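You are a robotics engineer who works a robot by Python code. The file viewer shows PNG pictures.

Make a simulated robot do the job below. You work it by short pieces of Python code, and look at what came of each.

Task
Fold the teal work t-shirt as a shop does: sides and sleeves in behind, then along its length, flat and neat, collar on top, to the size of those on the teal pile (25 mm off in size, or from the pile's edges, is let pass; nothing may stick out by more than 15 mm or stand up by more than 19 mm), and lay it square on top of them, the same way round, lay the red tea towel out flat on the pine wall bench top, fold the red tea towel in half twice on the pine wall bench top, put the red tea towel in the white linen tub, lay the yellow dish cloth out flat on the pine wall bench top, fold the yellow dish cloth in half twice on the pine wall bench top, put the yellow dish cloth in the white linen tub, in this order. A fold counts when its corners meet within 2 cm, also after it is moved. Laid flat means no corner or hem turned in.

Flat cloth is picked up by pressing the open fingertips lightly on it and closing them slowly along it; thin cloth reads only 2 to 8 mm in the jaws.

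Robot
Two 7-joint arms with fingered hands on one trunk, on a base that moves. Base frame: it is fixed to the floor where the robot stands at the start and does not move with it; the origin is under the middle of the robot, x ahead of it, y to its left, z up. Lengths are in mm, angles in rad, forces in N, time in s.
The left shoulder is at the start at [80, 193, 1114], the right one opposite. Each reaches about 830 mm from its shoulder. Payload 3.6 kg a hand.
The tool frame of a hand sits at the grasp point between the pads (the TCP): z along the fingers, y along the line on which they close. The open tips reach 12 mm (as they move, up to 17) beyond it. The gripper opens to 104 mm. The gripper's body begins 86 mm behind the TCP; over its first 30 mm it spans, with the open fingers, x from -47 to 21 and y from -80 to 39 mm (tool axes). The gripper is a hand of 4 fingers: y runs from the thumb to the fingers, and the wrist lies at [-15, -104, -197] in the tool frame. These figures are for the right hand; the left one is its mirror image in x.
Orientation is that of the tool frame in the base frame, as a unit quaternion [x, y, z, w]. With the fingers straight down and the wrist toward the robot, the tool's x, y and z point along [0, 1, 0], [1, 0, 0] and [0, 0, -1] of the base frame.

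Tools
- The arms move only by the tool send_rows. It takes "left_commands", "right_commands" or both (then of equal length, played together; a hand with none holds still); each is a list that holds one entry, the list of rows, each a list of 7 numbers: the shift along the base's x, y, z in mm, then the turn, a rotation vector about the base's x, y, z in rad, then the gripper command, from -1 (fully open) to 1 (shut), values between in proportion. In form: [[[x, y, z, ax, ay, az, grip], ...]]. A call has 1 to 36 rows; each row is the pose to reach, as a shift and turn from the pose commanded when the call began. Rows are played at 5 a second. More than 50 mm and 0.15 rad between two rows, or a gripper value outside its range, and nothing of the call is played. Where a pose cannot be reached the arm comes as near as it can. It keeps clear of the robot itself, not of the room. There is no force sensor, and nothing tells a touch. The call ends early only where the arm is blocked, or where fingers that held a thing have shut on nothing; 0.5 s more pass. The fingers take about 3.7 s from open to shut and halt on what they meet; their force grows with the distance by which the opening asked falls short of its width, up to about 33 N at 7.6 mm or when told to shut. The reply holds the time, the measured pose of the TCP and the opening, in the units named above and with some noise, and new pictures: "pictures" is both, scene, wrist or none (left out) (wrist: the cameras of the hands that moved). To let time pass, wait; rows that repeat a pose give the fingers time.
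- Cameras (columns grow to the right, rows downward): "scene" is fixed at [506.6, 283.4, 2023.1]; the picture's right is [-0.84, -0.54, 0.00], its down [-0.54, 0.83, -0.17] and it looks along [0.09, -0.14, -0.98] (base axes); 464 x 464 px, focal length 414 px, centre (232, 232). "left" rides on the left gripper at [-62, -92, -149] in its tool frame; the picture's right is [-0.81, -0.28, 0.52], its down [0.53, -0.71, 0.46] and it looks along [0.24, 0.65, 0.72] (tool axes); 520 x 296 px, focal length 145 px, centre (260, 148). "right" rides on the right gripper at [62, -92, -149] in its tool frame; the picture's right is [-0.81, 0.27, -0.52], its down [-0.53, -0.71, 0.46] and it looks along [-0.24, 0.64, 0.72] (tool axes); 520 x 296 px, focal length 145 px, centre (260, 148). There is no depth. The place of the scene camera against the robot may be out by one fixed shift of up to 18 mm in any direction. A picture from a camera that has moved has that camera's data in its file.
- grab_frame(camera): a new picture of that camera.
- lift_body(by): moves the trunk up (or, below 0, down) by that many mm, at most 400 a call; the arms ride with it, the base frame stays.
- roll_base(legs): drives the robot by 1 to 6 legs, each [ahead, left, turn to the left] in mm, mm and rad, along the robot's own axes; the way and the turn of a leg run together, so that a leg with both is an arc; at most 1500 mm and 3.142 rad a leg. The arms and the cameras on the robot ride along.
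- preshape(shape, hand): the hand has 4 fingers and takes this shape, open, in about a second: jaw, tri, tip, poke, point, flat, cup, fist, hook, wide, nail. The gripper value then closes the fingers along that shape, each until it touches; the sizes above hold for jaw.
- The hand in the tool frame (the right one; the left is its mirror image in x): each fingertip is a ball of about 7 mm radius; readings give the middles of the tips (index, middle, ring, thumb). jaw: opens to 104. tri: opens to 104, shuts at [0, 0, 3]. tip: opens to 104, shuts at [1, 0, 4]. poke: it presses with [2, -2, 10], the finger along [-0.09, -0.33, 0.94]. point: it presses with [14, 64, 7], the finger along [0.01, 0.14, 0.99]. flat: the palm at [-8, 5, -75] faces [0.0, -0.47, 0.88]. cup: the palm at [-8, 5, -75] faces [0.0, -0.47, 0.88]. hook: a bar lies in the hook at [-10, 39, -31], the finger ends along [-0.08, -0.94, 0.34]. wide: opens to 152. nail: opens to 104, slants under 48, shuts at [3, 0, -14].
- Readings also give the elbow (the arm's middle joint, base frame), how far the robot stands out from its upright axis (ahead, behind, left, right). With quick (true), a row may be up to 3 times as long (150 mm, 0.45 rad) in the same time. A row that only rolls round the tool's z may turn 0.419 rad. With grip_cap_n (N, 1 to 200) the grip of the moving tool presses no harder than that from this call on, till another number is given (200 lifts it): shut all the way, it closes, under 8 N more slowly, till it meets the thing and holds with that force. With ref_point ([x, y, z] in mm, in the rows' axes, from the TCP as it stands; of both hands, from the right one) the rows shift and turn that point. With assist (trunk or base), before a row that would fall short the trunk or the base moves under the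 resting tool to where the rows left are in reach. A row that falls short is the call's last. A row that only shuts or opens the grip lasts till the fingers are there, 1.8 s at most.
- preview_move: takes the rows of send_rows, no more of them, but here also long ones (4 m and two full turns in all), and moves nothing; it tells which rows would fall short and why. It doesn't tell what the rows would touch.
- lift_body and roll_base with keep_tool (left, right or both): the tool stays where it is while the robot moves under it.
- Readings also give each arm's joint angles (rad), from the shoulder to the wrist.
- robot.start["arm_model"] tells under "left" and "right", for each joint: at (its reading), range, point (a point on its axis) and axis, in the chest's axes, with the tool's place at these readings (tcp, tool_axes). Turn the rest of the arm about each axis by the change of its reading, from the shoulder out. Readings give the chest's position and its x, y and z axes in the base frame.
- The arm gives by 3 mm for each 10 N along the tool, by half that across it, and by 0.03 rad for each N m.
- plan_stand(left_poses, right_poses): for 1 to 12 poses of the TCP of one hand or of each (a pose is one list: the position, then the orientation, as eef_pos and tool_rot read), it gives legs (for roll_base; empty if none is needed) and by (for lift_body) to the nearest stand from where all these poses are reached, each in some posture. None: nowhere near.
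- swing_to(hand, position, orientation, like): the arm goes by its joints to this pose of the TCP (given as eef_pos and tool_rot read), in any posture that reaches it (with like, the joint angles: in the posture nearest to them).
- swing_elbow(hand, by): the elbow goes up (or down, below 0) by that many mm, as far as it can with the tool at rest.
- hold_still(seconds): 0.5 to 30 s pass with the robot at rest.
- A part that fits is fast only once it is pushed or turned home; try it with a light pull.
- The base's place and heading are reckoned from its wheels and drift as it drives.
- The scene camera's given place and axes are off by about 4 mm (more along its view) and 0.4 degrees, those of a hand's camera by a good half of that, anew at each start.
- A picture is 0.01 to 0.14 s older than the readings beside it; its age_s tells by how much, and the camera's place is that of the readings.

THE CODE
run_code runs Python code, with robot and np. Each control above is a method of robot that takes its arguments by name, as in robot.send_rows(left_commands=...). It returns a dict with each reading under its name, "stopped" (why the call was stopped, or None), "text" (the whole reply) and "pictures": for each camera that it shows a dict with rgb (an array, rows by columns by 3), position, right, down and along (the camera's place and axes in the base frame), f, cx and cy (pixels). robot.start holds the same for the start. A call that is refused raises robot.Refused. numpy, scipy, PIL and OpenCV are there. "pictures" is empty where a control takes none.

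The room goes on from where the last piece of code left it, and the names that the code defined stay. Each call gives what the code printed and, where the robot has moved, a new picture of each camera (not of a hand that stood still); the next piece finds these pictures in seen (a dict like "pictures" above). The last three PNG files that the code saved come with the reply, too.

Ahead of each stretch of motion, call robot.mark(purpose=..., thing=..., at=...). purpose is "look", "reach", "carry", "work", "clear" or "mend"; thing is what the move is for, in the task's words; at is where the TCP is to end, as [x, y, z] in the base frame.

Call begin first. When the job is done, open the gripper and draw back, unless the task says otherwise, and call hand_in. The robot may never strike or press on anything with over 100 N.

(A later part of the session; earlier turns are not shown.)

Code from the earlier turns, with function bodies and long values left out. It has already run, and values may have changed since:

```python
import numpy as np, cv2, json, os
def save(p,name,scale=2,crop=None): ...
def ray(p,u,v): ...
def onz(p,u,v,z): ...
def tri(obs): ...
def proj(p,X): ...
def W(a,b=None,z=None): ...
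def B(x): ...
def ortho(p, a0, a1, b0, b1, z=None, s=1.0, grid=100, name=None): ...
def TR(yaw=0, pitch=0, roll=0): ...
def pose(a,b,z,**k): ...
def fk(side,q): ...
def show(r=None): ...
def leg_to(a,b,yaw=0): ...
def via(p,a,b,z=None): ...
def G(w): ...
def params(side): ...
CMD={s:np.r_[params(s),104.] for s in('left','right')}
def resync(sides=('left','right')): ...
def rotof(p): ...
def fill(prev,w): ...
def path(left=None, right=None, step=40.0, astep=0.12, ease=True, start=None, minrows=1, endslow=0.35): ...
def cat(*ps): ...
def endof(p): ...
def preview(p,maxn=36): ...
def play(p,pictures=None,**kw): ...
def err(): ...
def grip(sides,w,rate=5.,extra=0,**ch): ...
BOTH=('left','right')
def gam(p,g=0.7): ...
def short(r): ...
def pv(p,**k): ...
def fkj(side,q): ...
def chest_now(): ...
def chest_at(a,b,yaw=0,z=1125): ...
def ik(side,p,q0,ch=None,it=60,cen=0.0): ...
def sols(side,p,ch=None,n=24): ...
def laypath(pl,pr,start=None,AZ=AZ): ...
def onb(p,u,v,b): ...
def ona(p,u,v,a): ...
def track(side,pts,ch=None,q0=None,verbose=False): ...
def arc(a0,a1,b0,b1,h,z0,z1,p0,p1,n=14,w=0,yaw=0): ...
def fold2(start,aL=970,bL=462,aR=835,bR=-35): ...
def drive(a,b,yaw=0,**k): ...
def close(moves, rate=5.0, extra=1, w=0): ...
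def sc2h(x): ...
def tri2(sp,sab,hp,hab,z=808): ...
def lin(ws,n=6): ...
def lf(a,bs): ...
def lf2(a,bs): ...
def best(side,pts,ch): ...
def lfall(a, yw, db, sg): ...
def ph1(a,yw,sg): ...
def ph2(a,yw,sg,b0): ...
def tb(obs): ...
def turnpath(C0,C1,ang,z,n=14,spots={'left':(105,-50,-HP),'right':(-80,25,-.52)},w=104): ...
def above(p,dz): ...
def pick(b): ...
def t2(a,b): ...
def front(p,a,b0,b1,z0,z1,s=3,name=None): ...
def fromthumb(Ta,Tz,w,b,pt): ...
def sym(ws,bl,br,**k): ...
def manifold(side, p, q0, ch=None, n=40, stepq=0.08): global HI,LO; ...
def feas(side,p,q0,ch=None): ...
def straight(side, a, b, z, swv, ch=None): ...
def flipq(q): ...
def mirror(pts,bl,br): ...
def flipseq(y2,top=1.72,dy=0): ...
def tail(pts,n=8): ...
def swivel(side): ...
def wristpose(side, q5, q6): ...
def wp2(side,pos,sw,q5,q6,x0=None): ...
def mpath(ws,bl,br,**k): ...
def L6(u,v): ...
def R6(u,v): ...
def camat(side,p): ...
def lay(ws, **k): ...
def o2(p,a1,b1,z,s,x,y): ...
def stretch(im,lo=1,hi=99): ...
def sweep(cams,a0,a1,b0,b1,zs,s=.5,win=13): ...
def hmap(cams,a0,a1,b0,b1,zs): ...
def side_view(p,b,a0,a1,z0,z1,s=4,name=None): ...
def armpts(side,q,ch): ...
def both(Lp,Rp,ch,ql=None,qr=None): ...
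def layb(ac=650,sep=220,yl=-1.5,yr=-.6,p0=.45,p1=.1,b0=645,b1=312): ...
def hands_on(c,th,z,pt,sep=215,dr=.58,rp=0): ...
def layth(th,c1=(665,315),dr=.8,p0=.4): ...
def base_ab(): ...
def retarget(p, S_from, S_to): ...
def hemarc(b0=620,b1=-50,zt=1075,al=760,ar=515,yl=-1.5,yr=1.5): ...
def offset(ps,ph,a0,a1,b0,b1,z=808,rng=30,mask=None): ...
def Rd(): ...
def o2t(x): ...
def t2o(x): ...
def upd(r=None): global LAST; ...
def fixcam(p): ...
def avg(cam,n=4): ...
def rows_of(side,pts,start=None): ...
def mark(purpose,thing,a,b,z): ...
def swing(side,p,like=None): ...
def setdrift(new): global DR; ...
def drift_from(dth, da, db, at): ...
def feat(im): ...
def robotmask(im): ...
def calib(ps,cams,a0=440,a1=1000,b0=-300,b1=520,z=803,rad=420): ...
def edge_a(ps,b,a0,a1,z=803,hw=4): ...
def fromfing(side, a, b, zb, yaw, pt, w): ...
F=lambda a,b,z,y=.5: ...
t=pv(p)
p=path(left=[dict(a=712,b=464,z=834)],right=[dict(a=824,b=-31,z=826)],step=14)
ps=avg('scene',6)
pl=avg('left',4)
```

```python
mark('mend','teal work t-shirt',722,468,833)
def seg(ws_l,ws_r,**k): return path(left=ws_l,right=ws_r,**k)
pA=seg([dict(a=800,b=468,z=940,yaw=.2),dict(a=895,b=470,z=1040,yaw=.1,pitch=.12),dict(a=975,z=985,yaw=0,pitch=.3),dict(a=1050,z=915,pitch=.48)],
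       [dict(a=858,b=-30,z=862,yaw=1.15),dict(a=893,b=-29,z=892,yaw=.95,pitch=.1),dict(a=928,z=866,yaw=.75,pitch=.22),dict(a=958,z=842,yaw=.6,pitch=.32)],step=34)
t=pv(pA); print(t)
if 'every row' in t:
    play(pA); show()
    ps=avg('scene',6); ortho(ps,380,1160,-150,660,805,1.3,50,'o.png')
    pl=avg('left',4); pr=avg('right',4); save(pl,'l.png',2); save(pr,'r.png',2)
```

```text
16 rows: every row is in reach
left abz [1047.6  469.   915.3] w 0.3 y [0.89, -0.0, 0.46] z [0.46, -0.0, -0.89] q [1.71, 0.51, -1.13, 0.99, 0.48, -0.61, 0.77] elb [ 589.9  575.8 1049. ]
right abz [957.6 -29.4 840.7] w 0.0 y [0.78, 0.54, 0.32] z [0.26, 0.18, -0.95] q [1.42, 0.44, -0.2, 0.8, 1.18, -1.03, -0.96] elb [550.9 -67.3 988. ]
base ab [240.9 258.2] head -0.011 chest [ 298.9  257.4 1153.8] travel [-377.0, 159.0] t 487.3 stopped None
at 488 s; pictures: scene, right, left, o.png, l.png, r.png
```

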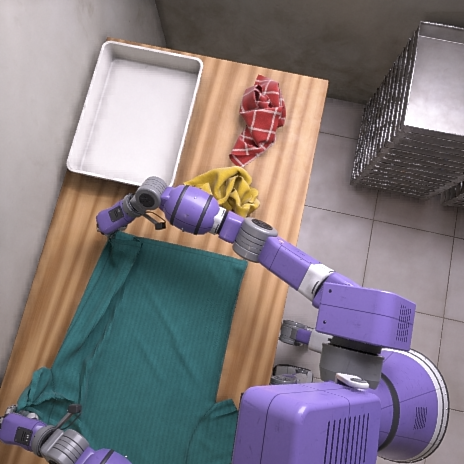

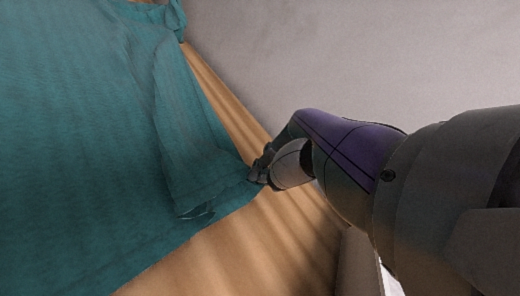

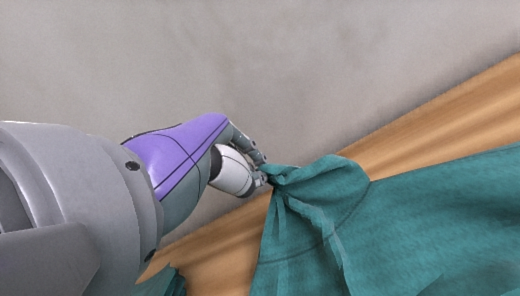

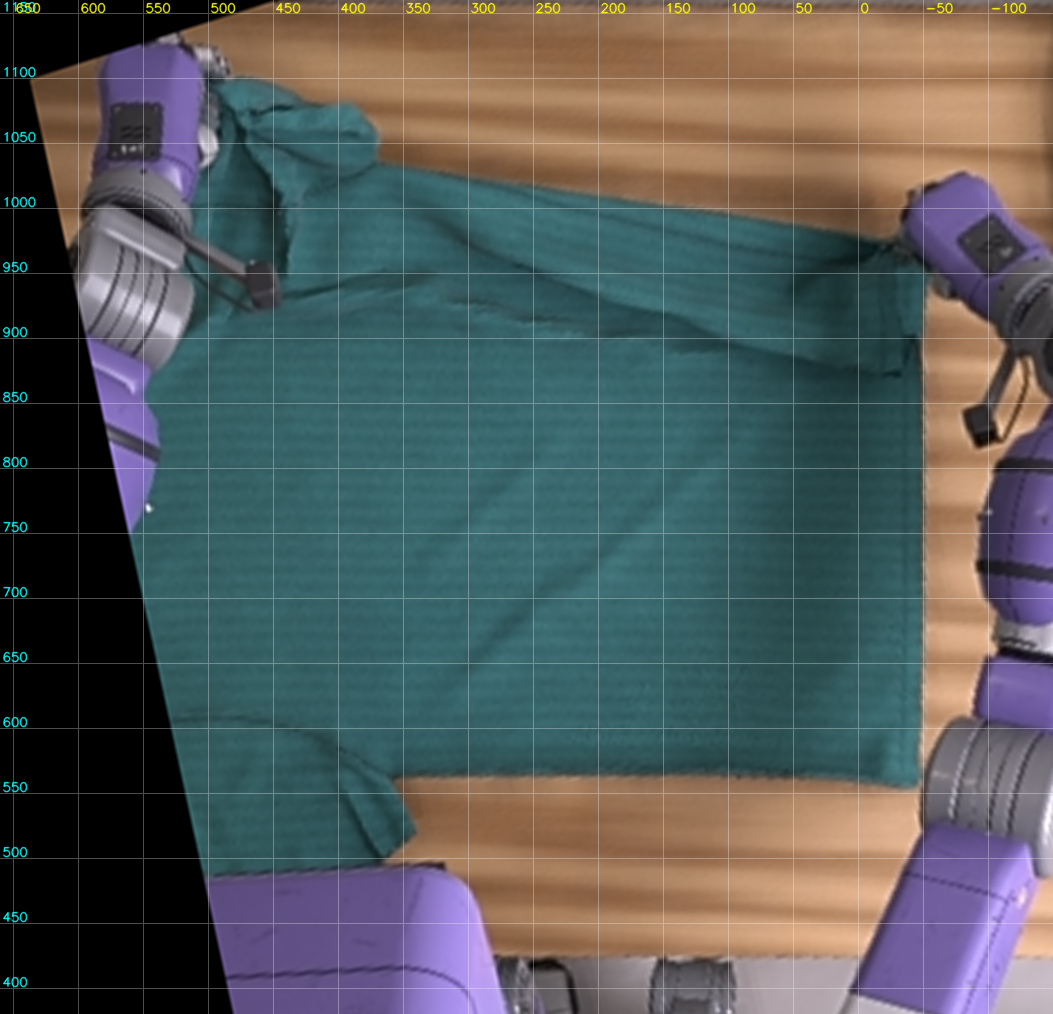

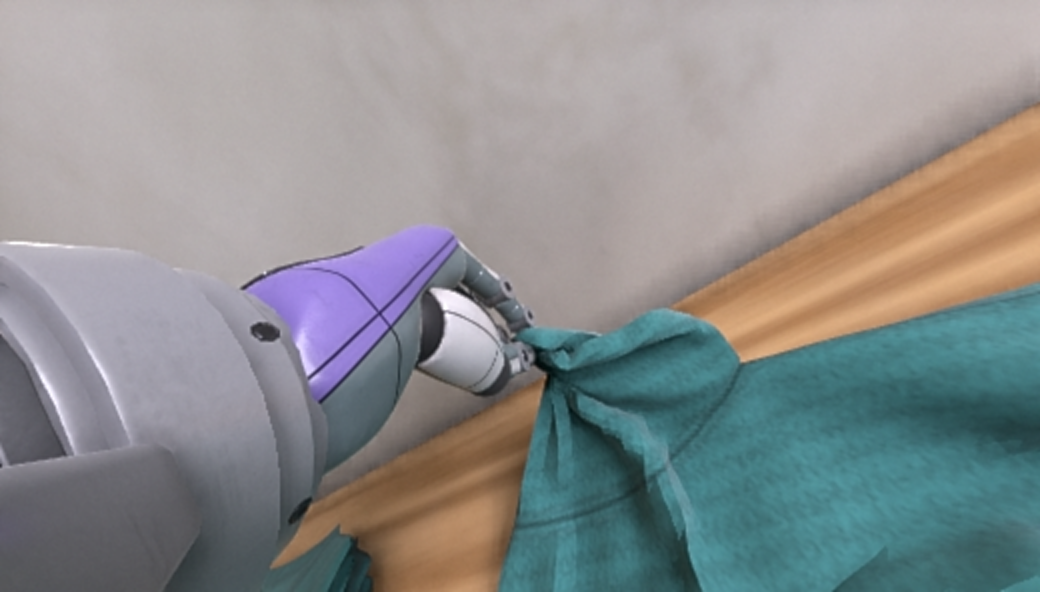

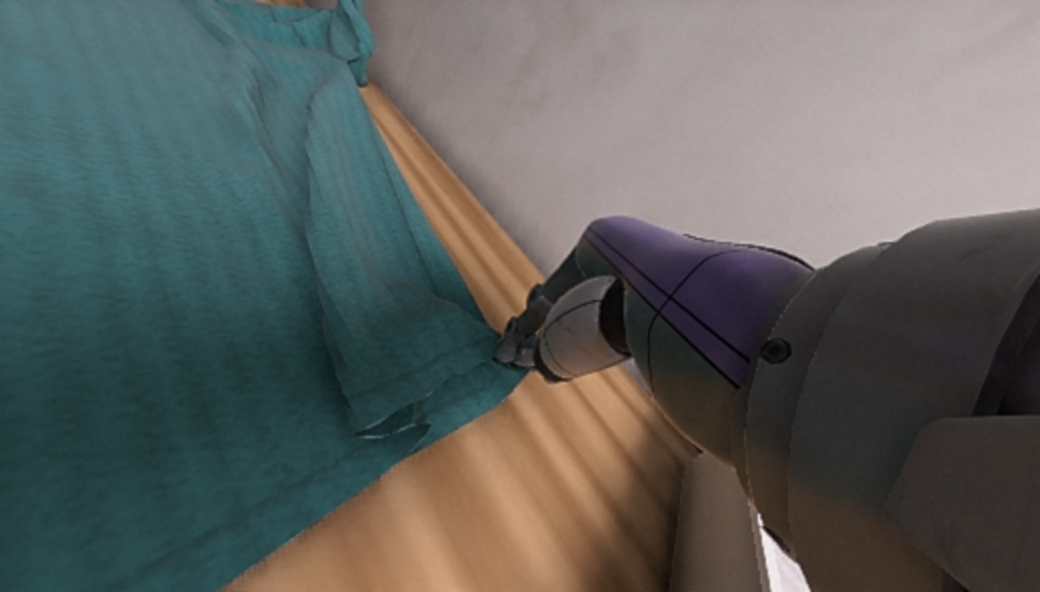

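```python
mark('mend','teal work t-shirt',885,-10,850)
p1=close({'right':dict(a=960,b=-32,z=828)},rate=8,extra=1,w=30)
p2=path(right=[dict(a=950,z=868,yaw=.45),dict(a=905,b=-16,z=870,yaw=.15,pitch=.1),dict(a=884,b=-10,z=852,yaw=0,pitch=.015,w=32)],start=endof(p1),step=30)
p=cat(p1,p2); print(pv(p)); play(p); show()
pr=avg('right',6); save(pr,'r.png',5,crop=(150,90,340,240)); ortho(pr,800,1020,-90,130,808,4,20,'o3.png')
ps=avg('scene',4); ortho(ps,800,1060,-90,400,808,2,20,'o.png')
```

```text
13 rows: every row is in reach
left abz [1047.1  469.   915.2] w 0.3 y [0.89, -0.0, 0.46] z [0.46, -0.0, -0.89] q [1.71, 0.51, -1.13, 0.99, 0.48, -0.61, 0.77] elb [ 589.   576.2 1049. ]
right abz [884.1 -10.6 850.5] w 32.0 y [1.0, -0.0, 0.02] z [0.02, 0.0, -1.0] q [1.21, 0.51, -0.35, 1.49, 0.5, -1.35, 0.26] elb [509.4 -80.7 947. ]
base ab [240.8 258.3] head -0.011 chest [ 298.7  257.5 1154.1] travel [-377.0, 159.0] t 491.0 stopped None
at 491 s; pictures: scene, right, r.png, o3.png, o.png
```

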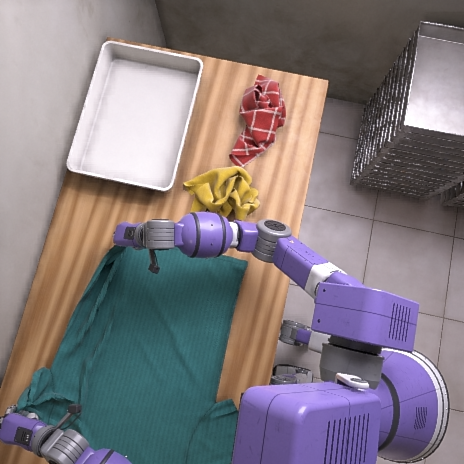

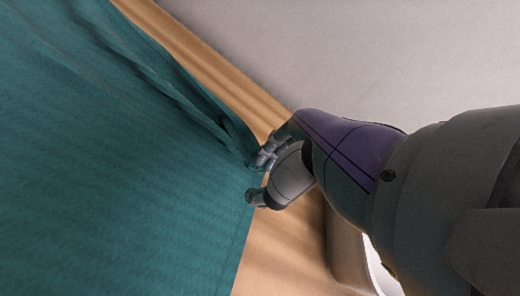

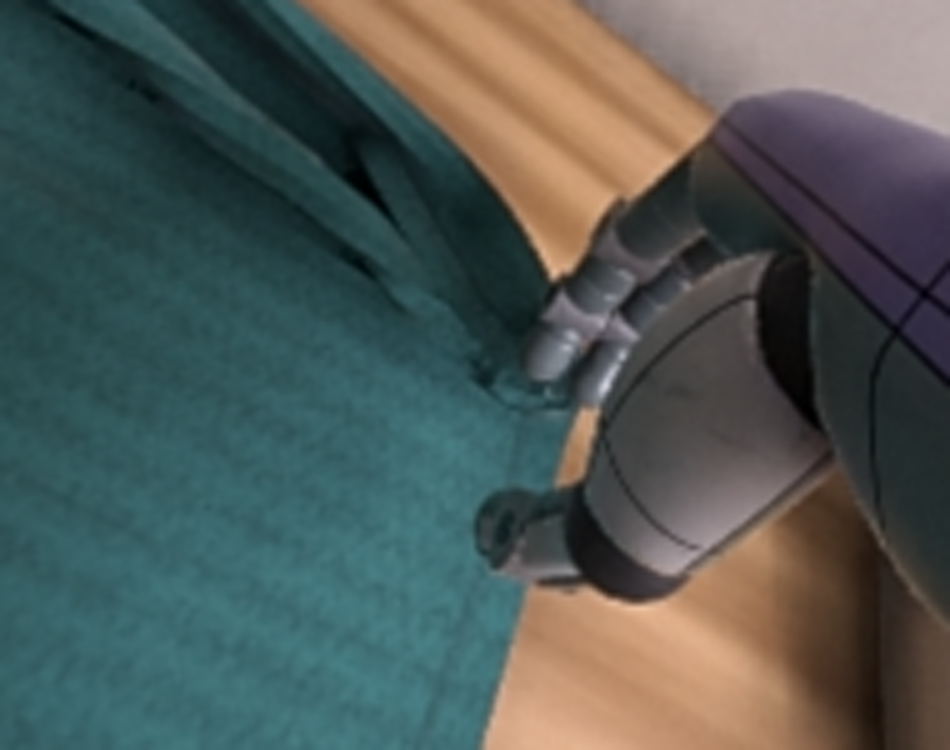

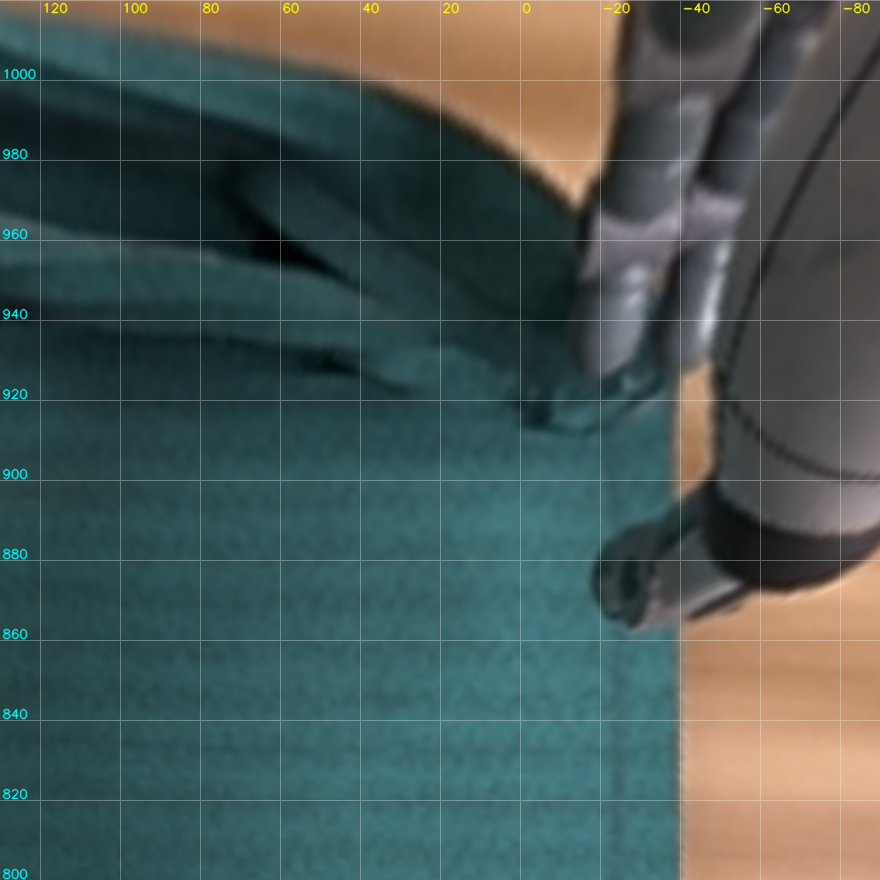

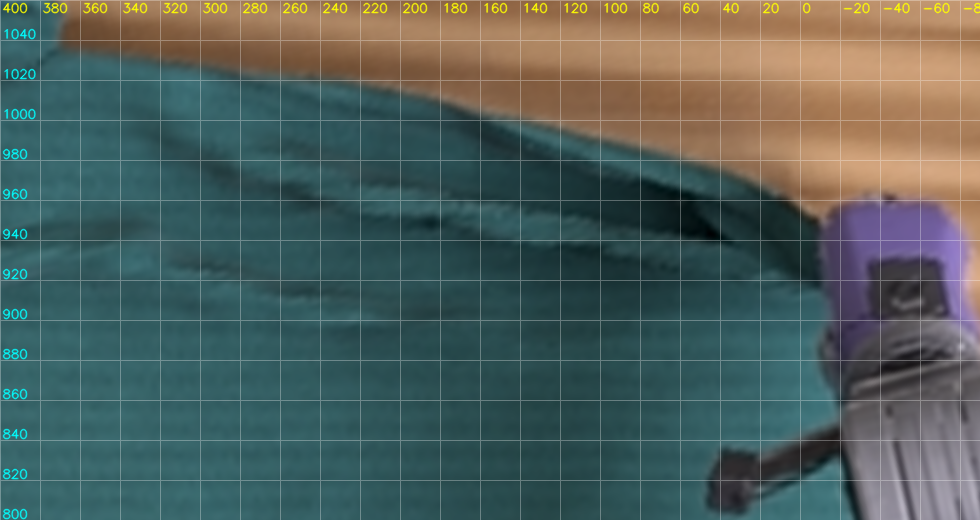

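```python
mark('look','teal work t-shirt',935,-85,880)
p=path(right=[dict(a=895,b=-35,z=875),dict(a=935,b=-85,z=882,yaw=.25,pitch=.1)],step=30); print(pv(p)); play(p); show()
pr=avg('right',6); save(pr,'r.png',5,crop=(130,60,320,210)); ortho(pr,850,1050,-90,130,810,4,20,'o3.png')
ps=avg('scene',8); ortho(ps,850,1050,-90,130,810,4,20,'o.png')
```

```text
6 rows: every row is in reach
left abz [1047.1  469.1  915.1] w 0.3 y [0.89, -0.0, 0.46] z [0.46, -0.0, -0.89] q [1.71, 0.51, -1.13, 0.99, 0.48, -0.61, 0.77] elb [ 589.   576.2 1049. ]
right abz [934.6 -85.3 881.3] w 32.0 y [0.96, 0.24, 0.11] z [0.1, 0.03, -0.99] q [1.41, 0.56, -0.28, 1.07, 0.83, -1.18, -0.32] elb [538.8 -96.9 997. ]
base ab [240.9 258.2] head -0.011 chest [ 298.8  257.4 1154.1] travel [-377.0, 159.0] t 492.7 stopped None
at 493 s; pictures: scene, right, r.png, o3.png, o.png
```

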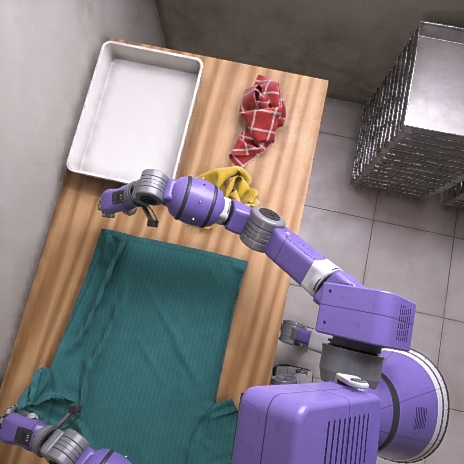

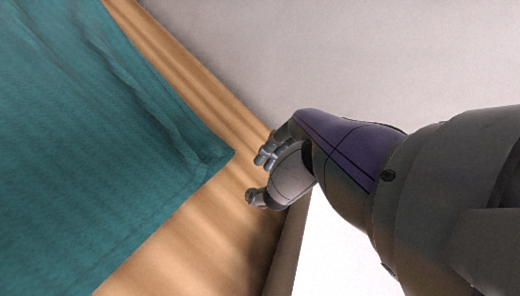

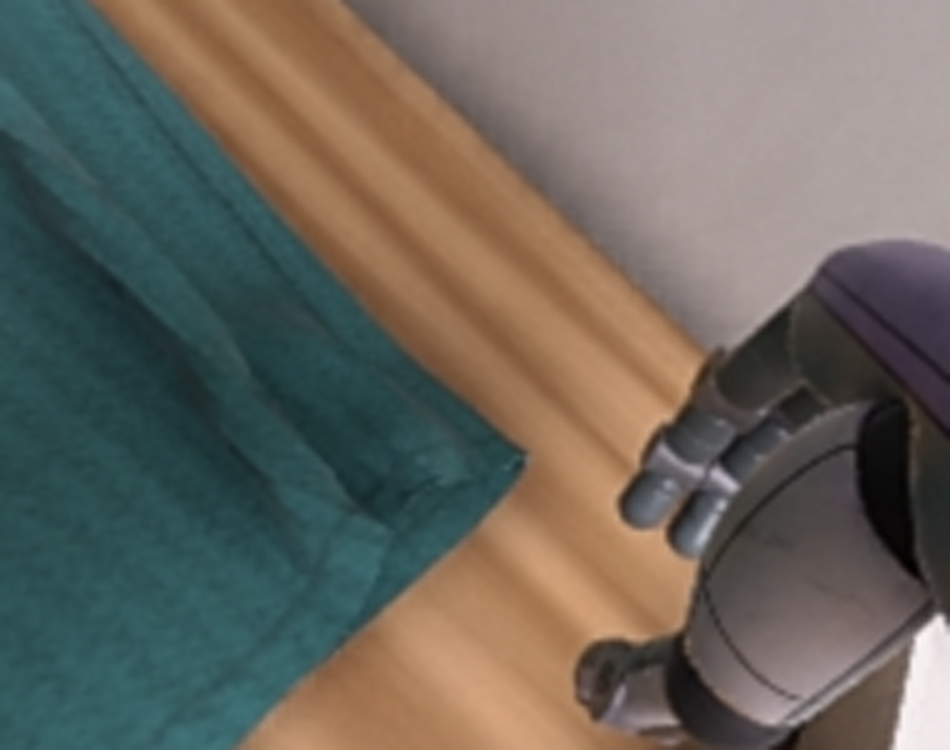

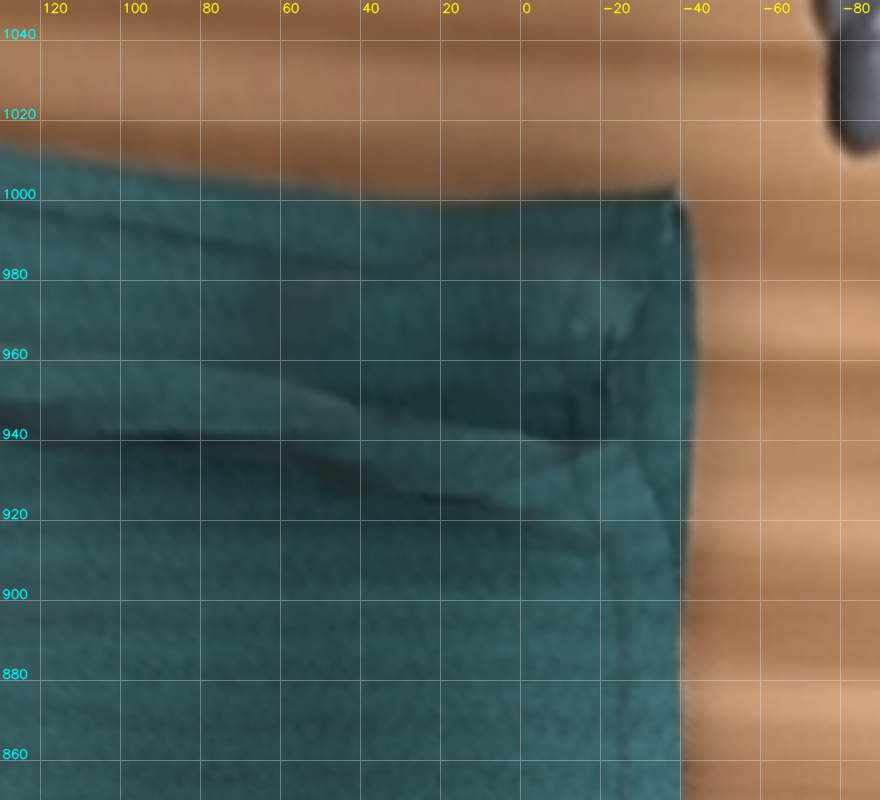

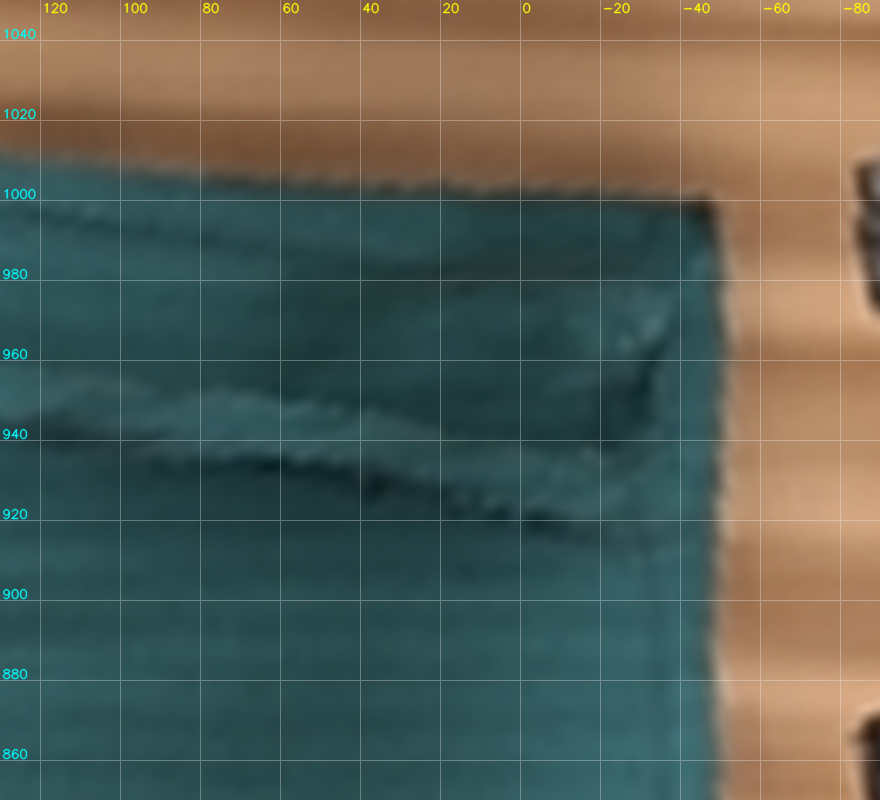

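```python
mark('reach','teal work t-shirt',976,-14,811)
p1=path(right=[dict(a=965,b=-35,z=862,yaw=.05,pitch=.03,w=28),dict(a=975,b=-14,z=836,yaw=0,pitch=.015,w=26),dict(z=812)],step=25)
t=pv(p1); print(t)
if 'every row' in t:
    play(p1); show()
    play(close({'right':dict(a=964)},rate=5,extra=1),grip_cap_n=18); show()
```

```text
7 rows: every row is in reach
left abz [1046.8  469.3  915.6] w 0.3 y [0.89, -0.0, 0.46] z [0.46, -0.0, -0.89] q [1.71, 0.51, -1.13, 0.99, 0.48, -0.61, 0.77] elb [ 589.   576.2 1049. ]
right abz [975.  -14.3 814. ] w 26.0 y [1.0, -0.0, 0.02] z [0.02, -0.0, -1.0] q [1.51, 0.31, -0.41, 0.78, 0.49, -1.02, 0.04] elb [ 577.9  -24.6 1001. ]
base ab [240.8 258.3] head -0.011 chest [ 298.2  257.7 1154.2] travel [-377.0, 159.0] t 494.5 stopped None
left abz [1047.   469.1  915. ] w 0.3 y [0.89, -0.0, 0.46] z [0.46, -0.0, -0.89] q [1.71, 0.51, -1.13, 0.99, 0.48, -0.61, 0.77] elb [ 589.   576.2 1049. ]
right abz [964.6 -14.4 812.4] w 11.2 y [1.0, -0.0, 0.02] z [0.02, -0.0, -1.0] q [1.45, 0.34, -0.4, 0.89, 0.48, -1.06, 0.08] elb [566.8 -32.5 988. ]
base ab [240.9 258.2] head -0.011 chest [ 298.5  257.5 1154.1] travel [-377.0, 159.0] t 496.4 stopped None
at 496 s; pictures: scene, right
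```

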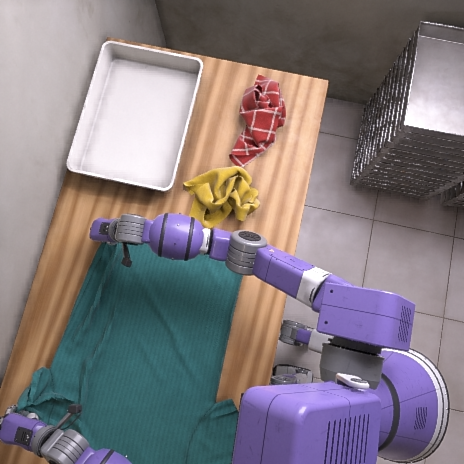

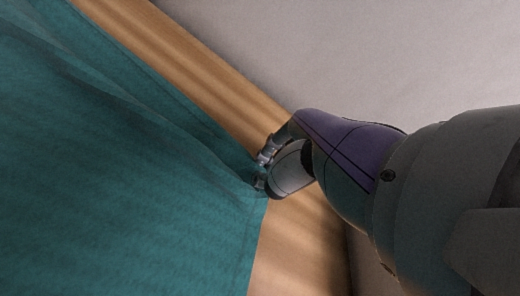

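```python
mark('work','teal work t-shirt',877,-14,826)
pA=path(left=[dict(a=985,z=968,pitch=.3),dict(a=922,z=1026,pitch=.12,yaw=.05)],right=[dict(a=945,z=840),dict(a=920,z=865)],step=30,endslow=.6)
pB=path(left=[dict(a=855,z=964,pitch=.015,yaw=.12),dict(a=790,z=899,yaw=.2),dict(a=726,b=468,z=836,yaw=.28,pitch=-.03)],right=[dict(a=905,z=853),dict(a=891,z=840),dict(a=877,z=827)],step=28,start=endof(pA))
p=cat(pA,pB); t=pv(p); print(t)
if 'every row' in t:
    play(p); show()
    ps=avg('scene',6); ortho(ps,380,1060,-150,660,805,1.4,50,'o.png')
    pl=avg('left',4); pr=avg('right',4); save(pl,'l.png',2); save(pr,'r.png',2)
    for b in (560,540,500,460,420,380,340,300,240,180,120,60,20): print(b,edge_a(ps,b,870,990,z=807))
```

```text
19 rows: every row is in reach
left abz [722.8 467.7 835.6] w 0.3 y [0.96, 0.28, -0.03] z [-0.03, -0.01, -1.0] q [1.47, 1.04, -1.24, 2.2, 0.6, -1.48, 1.43] elb [ 475.5  703.  1045. ]
right abz [876.7 -14.2 825.3] w 7.5 y [1.0, -0.0, 0.02] z [0.02, -0.0, -1.0] q [1.15, 0.51, -0.33, 1.49, 0.49, -1.31, 0.25] elb [496.4 -81.7 935. ]
base ab [240.9 258.2] head -0.011 chest [ 299.   257.5 1153.3] travel [-377.0, 159.0] t 500.6 stopped None
560 [910.5]
540 [910.7]
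500 [909.5]
460 [910.7]
420 [904.2]
380 [904.8]
340 [905.5]
300 [901.2]
240 [904.7]
180 [914.3]
120 [919.2]
60 [920.1]
20 [918.7]
at 501 s; pictures: scene, right, left, o.png, l.png, r.png
```

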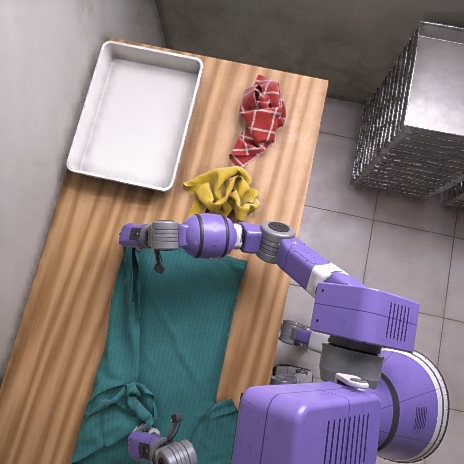

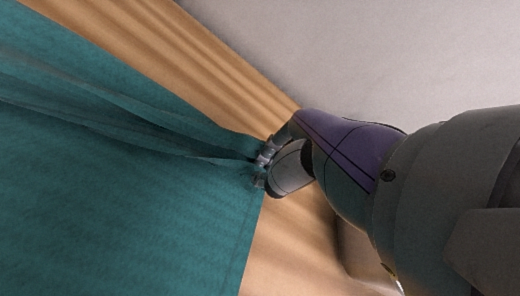

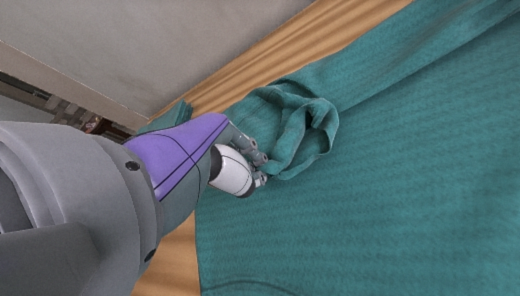

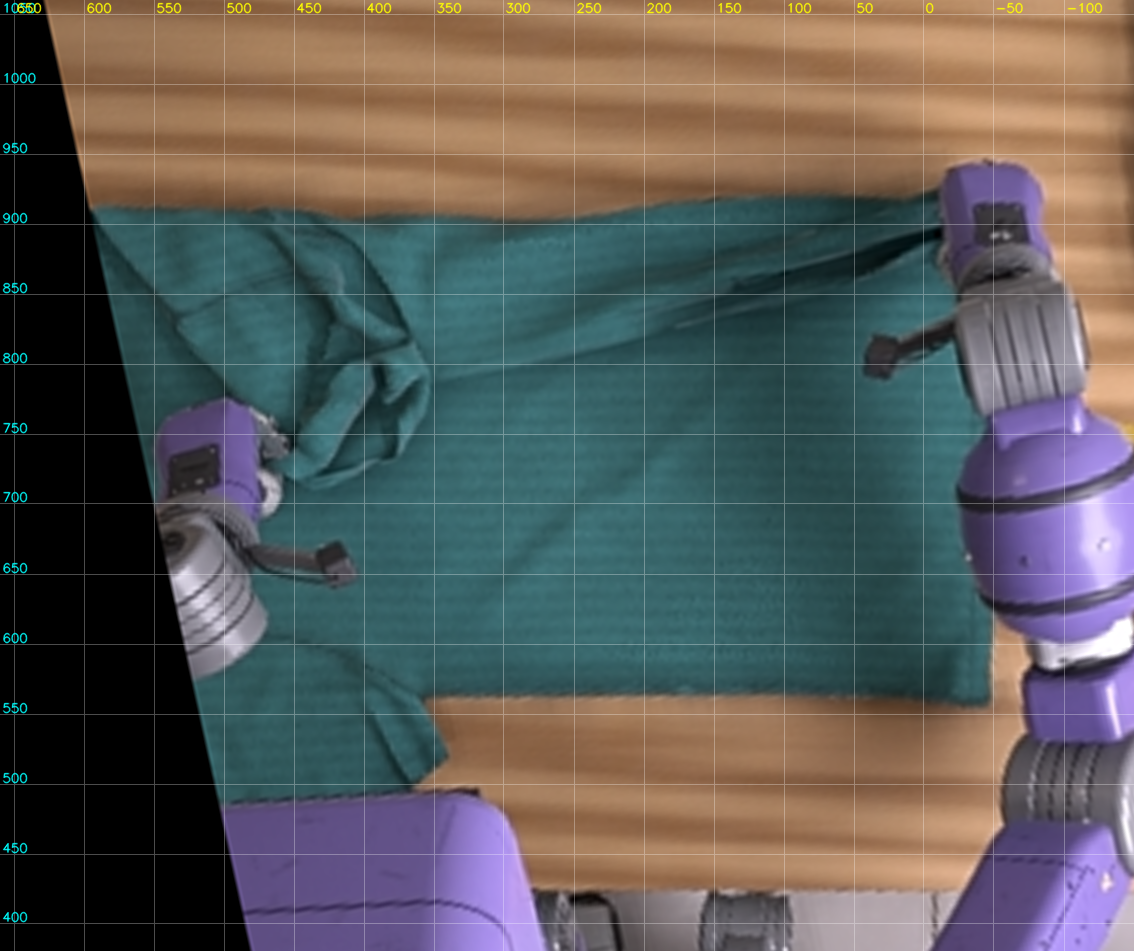

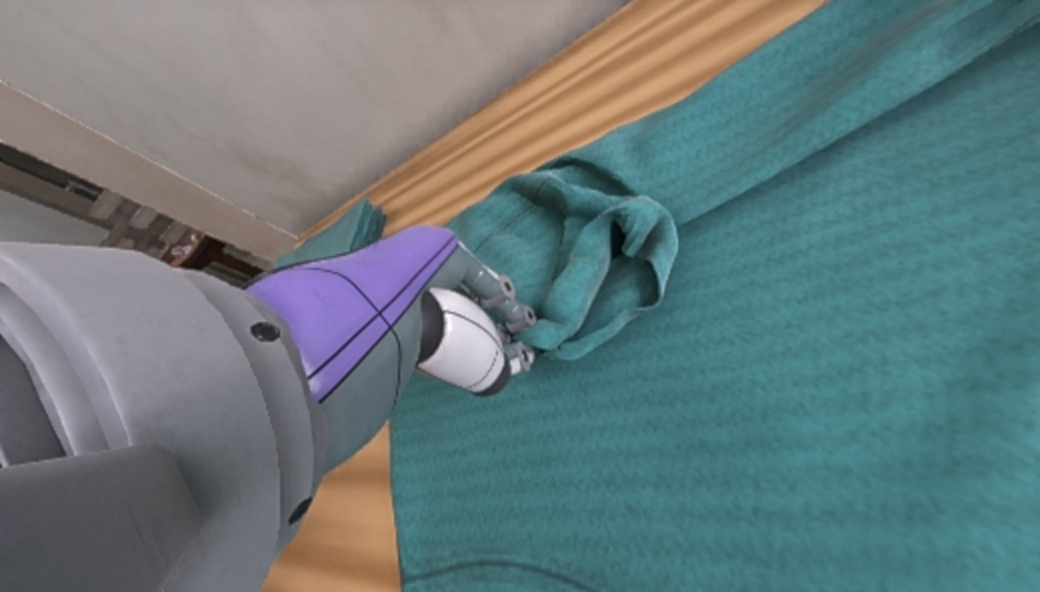

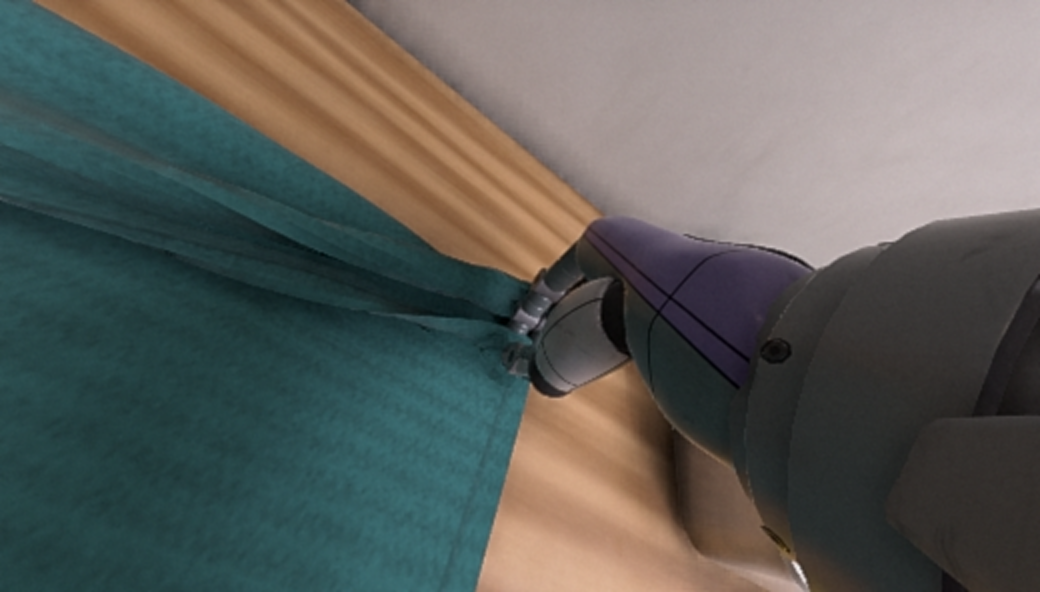

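```python
p1=path(left=[dict(a=722,z=822)],right=[dict(a=857,z=823)],step=14)
mark('clear','teal work t-shirt',835,-14,890)
p2=close({'left':dict(a=722-17*.96,b=468-17*.28,z=822),'right':dict(a=857-20,z=823)},rate=7,extra=2,w=42)
e=endof(p1)
for s in BOTH:
    n=len(p2[s]);k=np.minimum(np.arange(1,n+1)/(n-2),1)[:,None];t=e[s].copy();t[:3]=p2[s][-1,:3];t[6]=42;p2[s]=e[s]+(t-e[s])*k
p3=path(left=[dict(z=865),dict(a=730,b=480,z=900,yaw=.1,pitch=.015)],right=[dict(z=868),dict(a=800,b=-60,z=905)],start=endof(p2),step=30)
play(cat(p1,p2,p3)); show()
ps=avg('scene',6); ortho(ps,380,1060,-150,660,805,1.4,50,'o.png')
pl=avg('left',4); pr=avg('right',4); save(pl,'l.png',2); save(pr,'r.png',2)
for b in (560,540,500,460,420,380,340,300,240,180,120,60,20,-20): print(b,edge_a(ps,b,870,990,z=807))
```

```text
left abz [727.4 478.9 899.7] w 40.0 y [0.99, 0.1, 0.01] z [0.01, 0.0, -1.0] q [1.57, 1.15, -1.15, 2.27, 0.76, -1.4, 1.21] elb [ 458.8  722.3 1079. ]
right abz [799.6 -60.6 904.2] w 40.8 y [1.0, -0.0, 0.02] z [0.02, -0.0, -1.0] q [1.03, 0.73, -0.16, 1.86, 0.69, -1.53, 0.3] elb [ 450.7 -142.3  953. ]
base ab [240.9 258.2] head -0.011 chest [ 298.8  257.4 1154.2] travel [-377.0, 159.0] t 505.0 stopped None
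560 [909.0]
540 [909.4]
500 [908.4]
460 [910.0]
420 [903.4]
380 [904.0]
340 [904.6]
300 [901.3]
240 [904.8]
180 [912.9]
120 [917.2]
60 [917.1]
20 [914.4]
-20 [910.2]
at 505 s; pictures: scene, right, left, o.png, l.png, r.png
```

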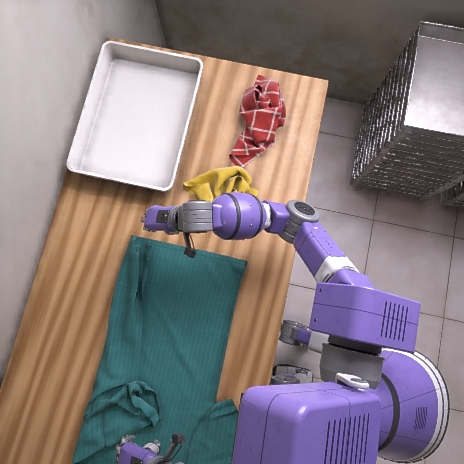

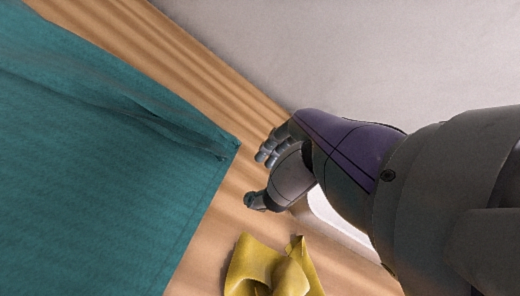

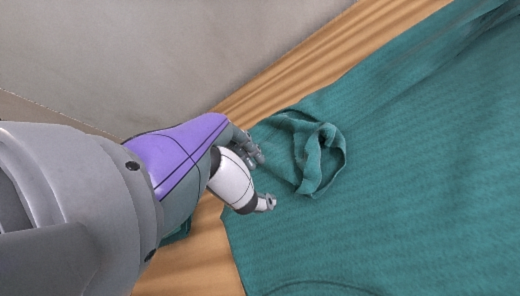

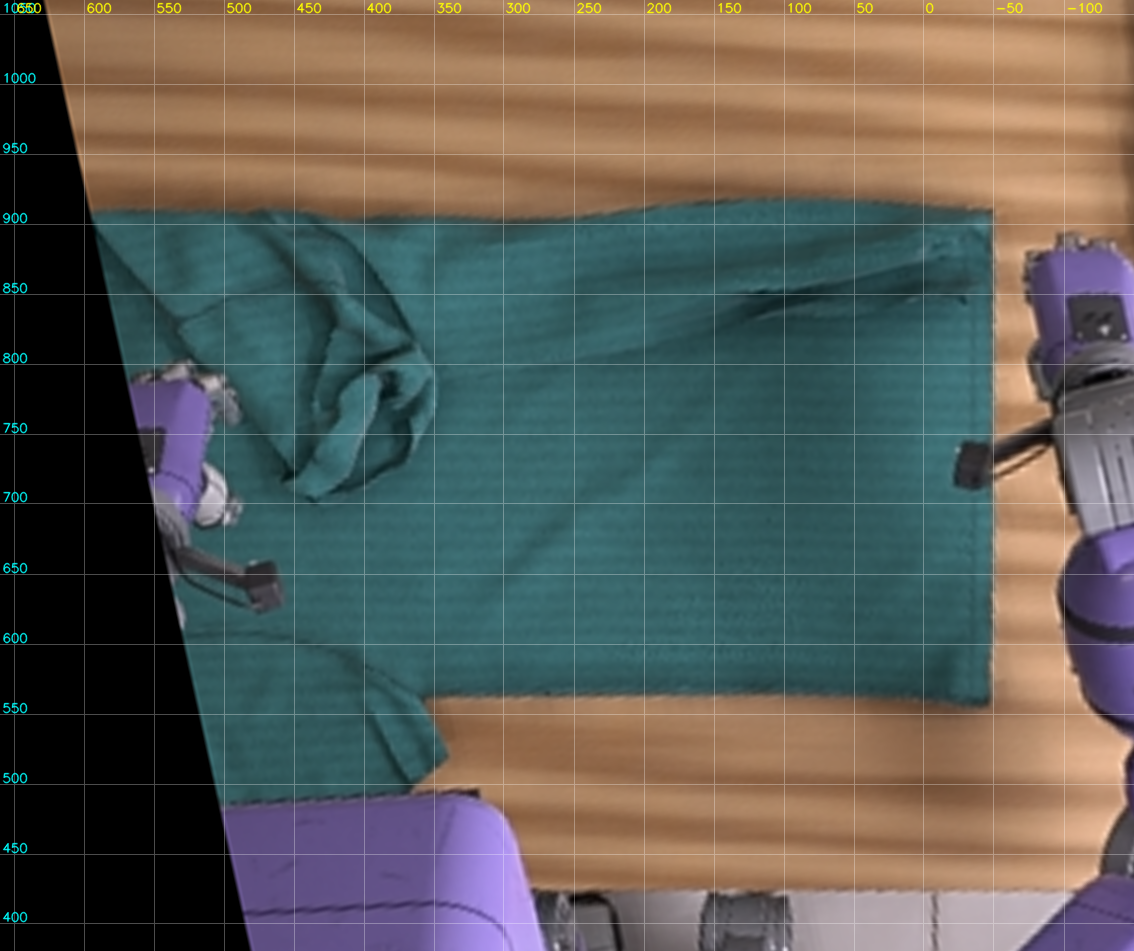

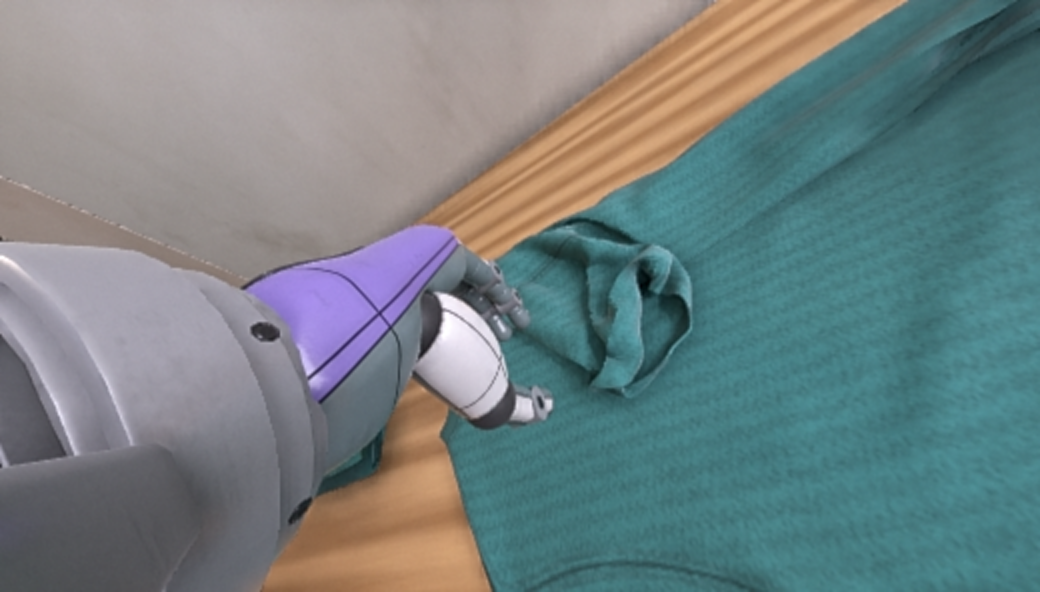

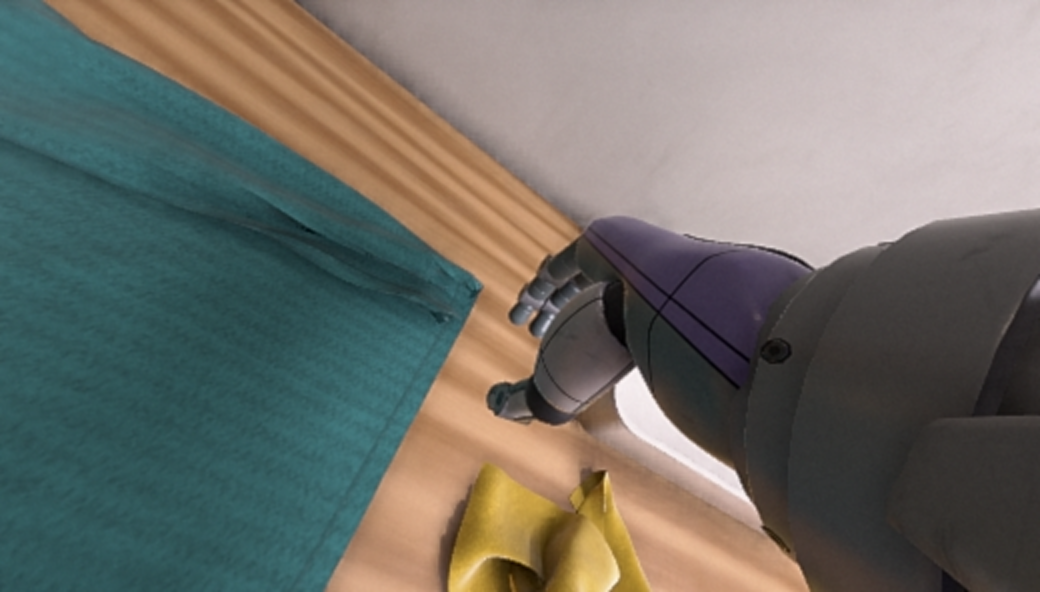

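```python
def pats(side,pts,zp,zup,yaw,w=22,first=None):
    out=None;st={side:CMD[side].copy()}
    for i,(a,b,*y) in enumerate(pts):
        yy=y[0] if y else yaw
        q1=path(**{side:[dict(a=a,b=b,z=zup,yaw=yy,pitch=.015,w=w)]},start=st,step=45,ease=False)
        q2=path(**{side:[dict(z=zp)]},start=endof(q1),step=18,ease=False)
        q3=path(**{side:[dict(z=zup)]},start=endof(q2),step=36,ease=False)
        hold={side:q2[side][-1:].copy()}
        q=cat(q1,q2,hold,q3);out=q if out is None else cat(out,q);st=endof(q)
    return out
mark('work','teal work t-shirt',790,372,816)
p=pats('left',[(735,412,.6),(772,385,.75),(800,366,.9),(858,400,.9)],815.5,848,.6,w=24)
t=pv(p); print(t)
if 'every row' in t:
    p=cat(p,path(left=[dict(a=760,b=470,z=895,yaw=.2,w=30)],start=endof(p)))
    play(p); show()
    ps=avg('scene',6); ortho(ps,380,1060,-150,660,805,1.4,50,'o.png')
    pl=avg('left',4); pr=avg('right',4); save(pl,'l.png',2)
```

```text
27 rows: every row is in reach
left abz [756.8 469.4 894.6] w 29.1 y [0.98, 0.2, 0.01] z [0.01, 0.0, -1.0] q [1.6, 1.03, -1.18, 2.16, 0.71, -1.48, 1.28] elb [ 487.8  702.  1068. ]
right abz [799.9 -60.  903.8] w 40.8 y [1.0, -0.0, 0.02] z [0.02, 0.0, -1.0] q [1.03, 0.73, -0.16, 1.86, 0.68, -1.53, 0.3] elb [ 450.7 -142.3  953. ]
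base ab [240.8 258.3] head -0.011 chest [ 298.8  257.6 1154.2] travel [-377.0, 159.0] t 512.5 stopped None
at 512 s; pictures: scene, left, o.png, l.png
```

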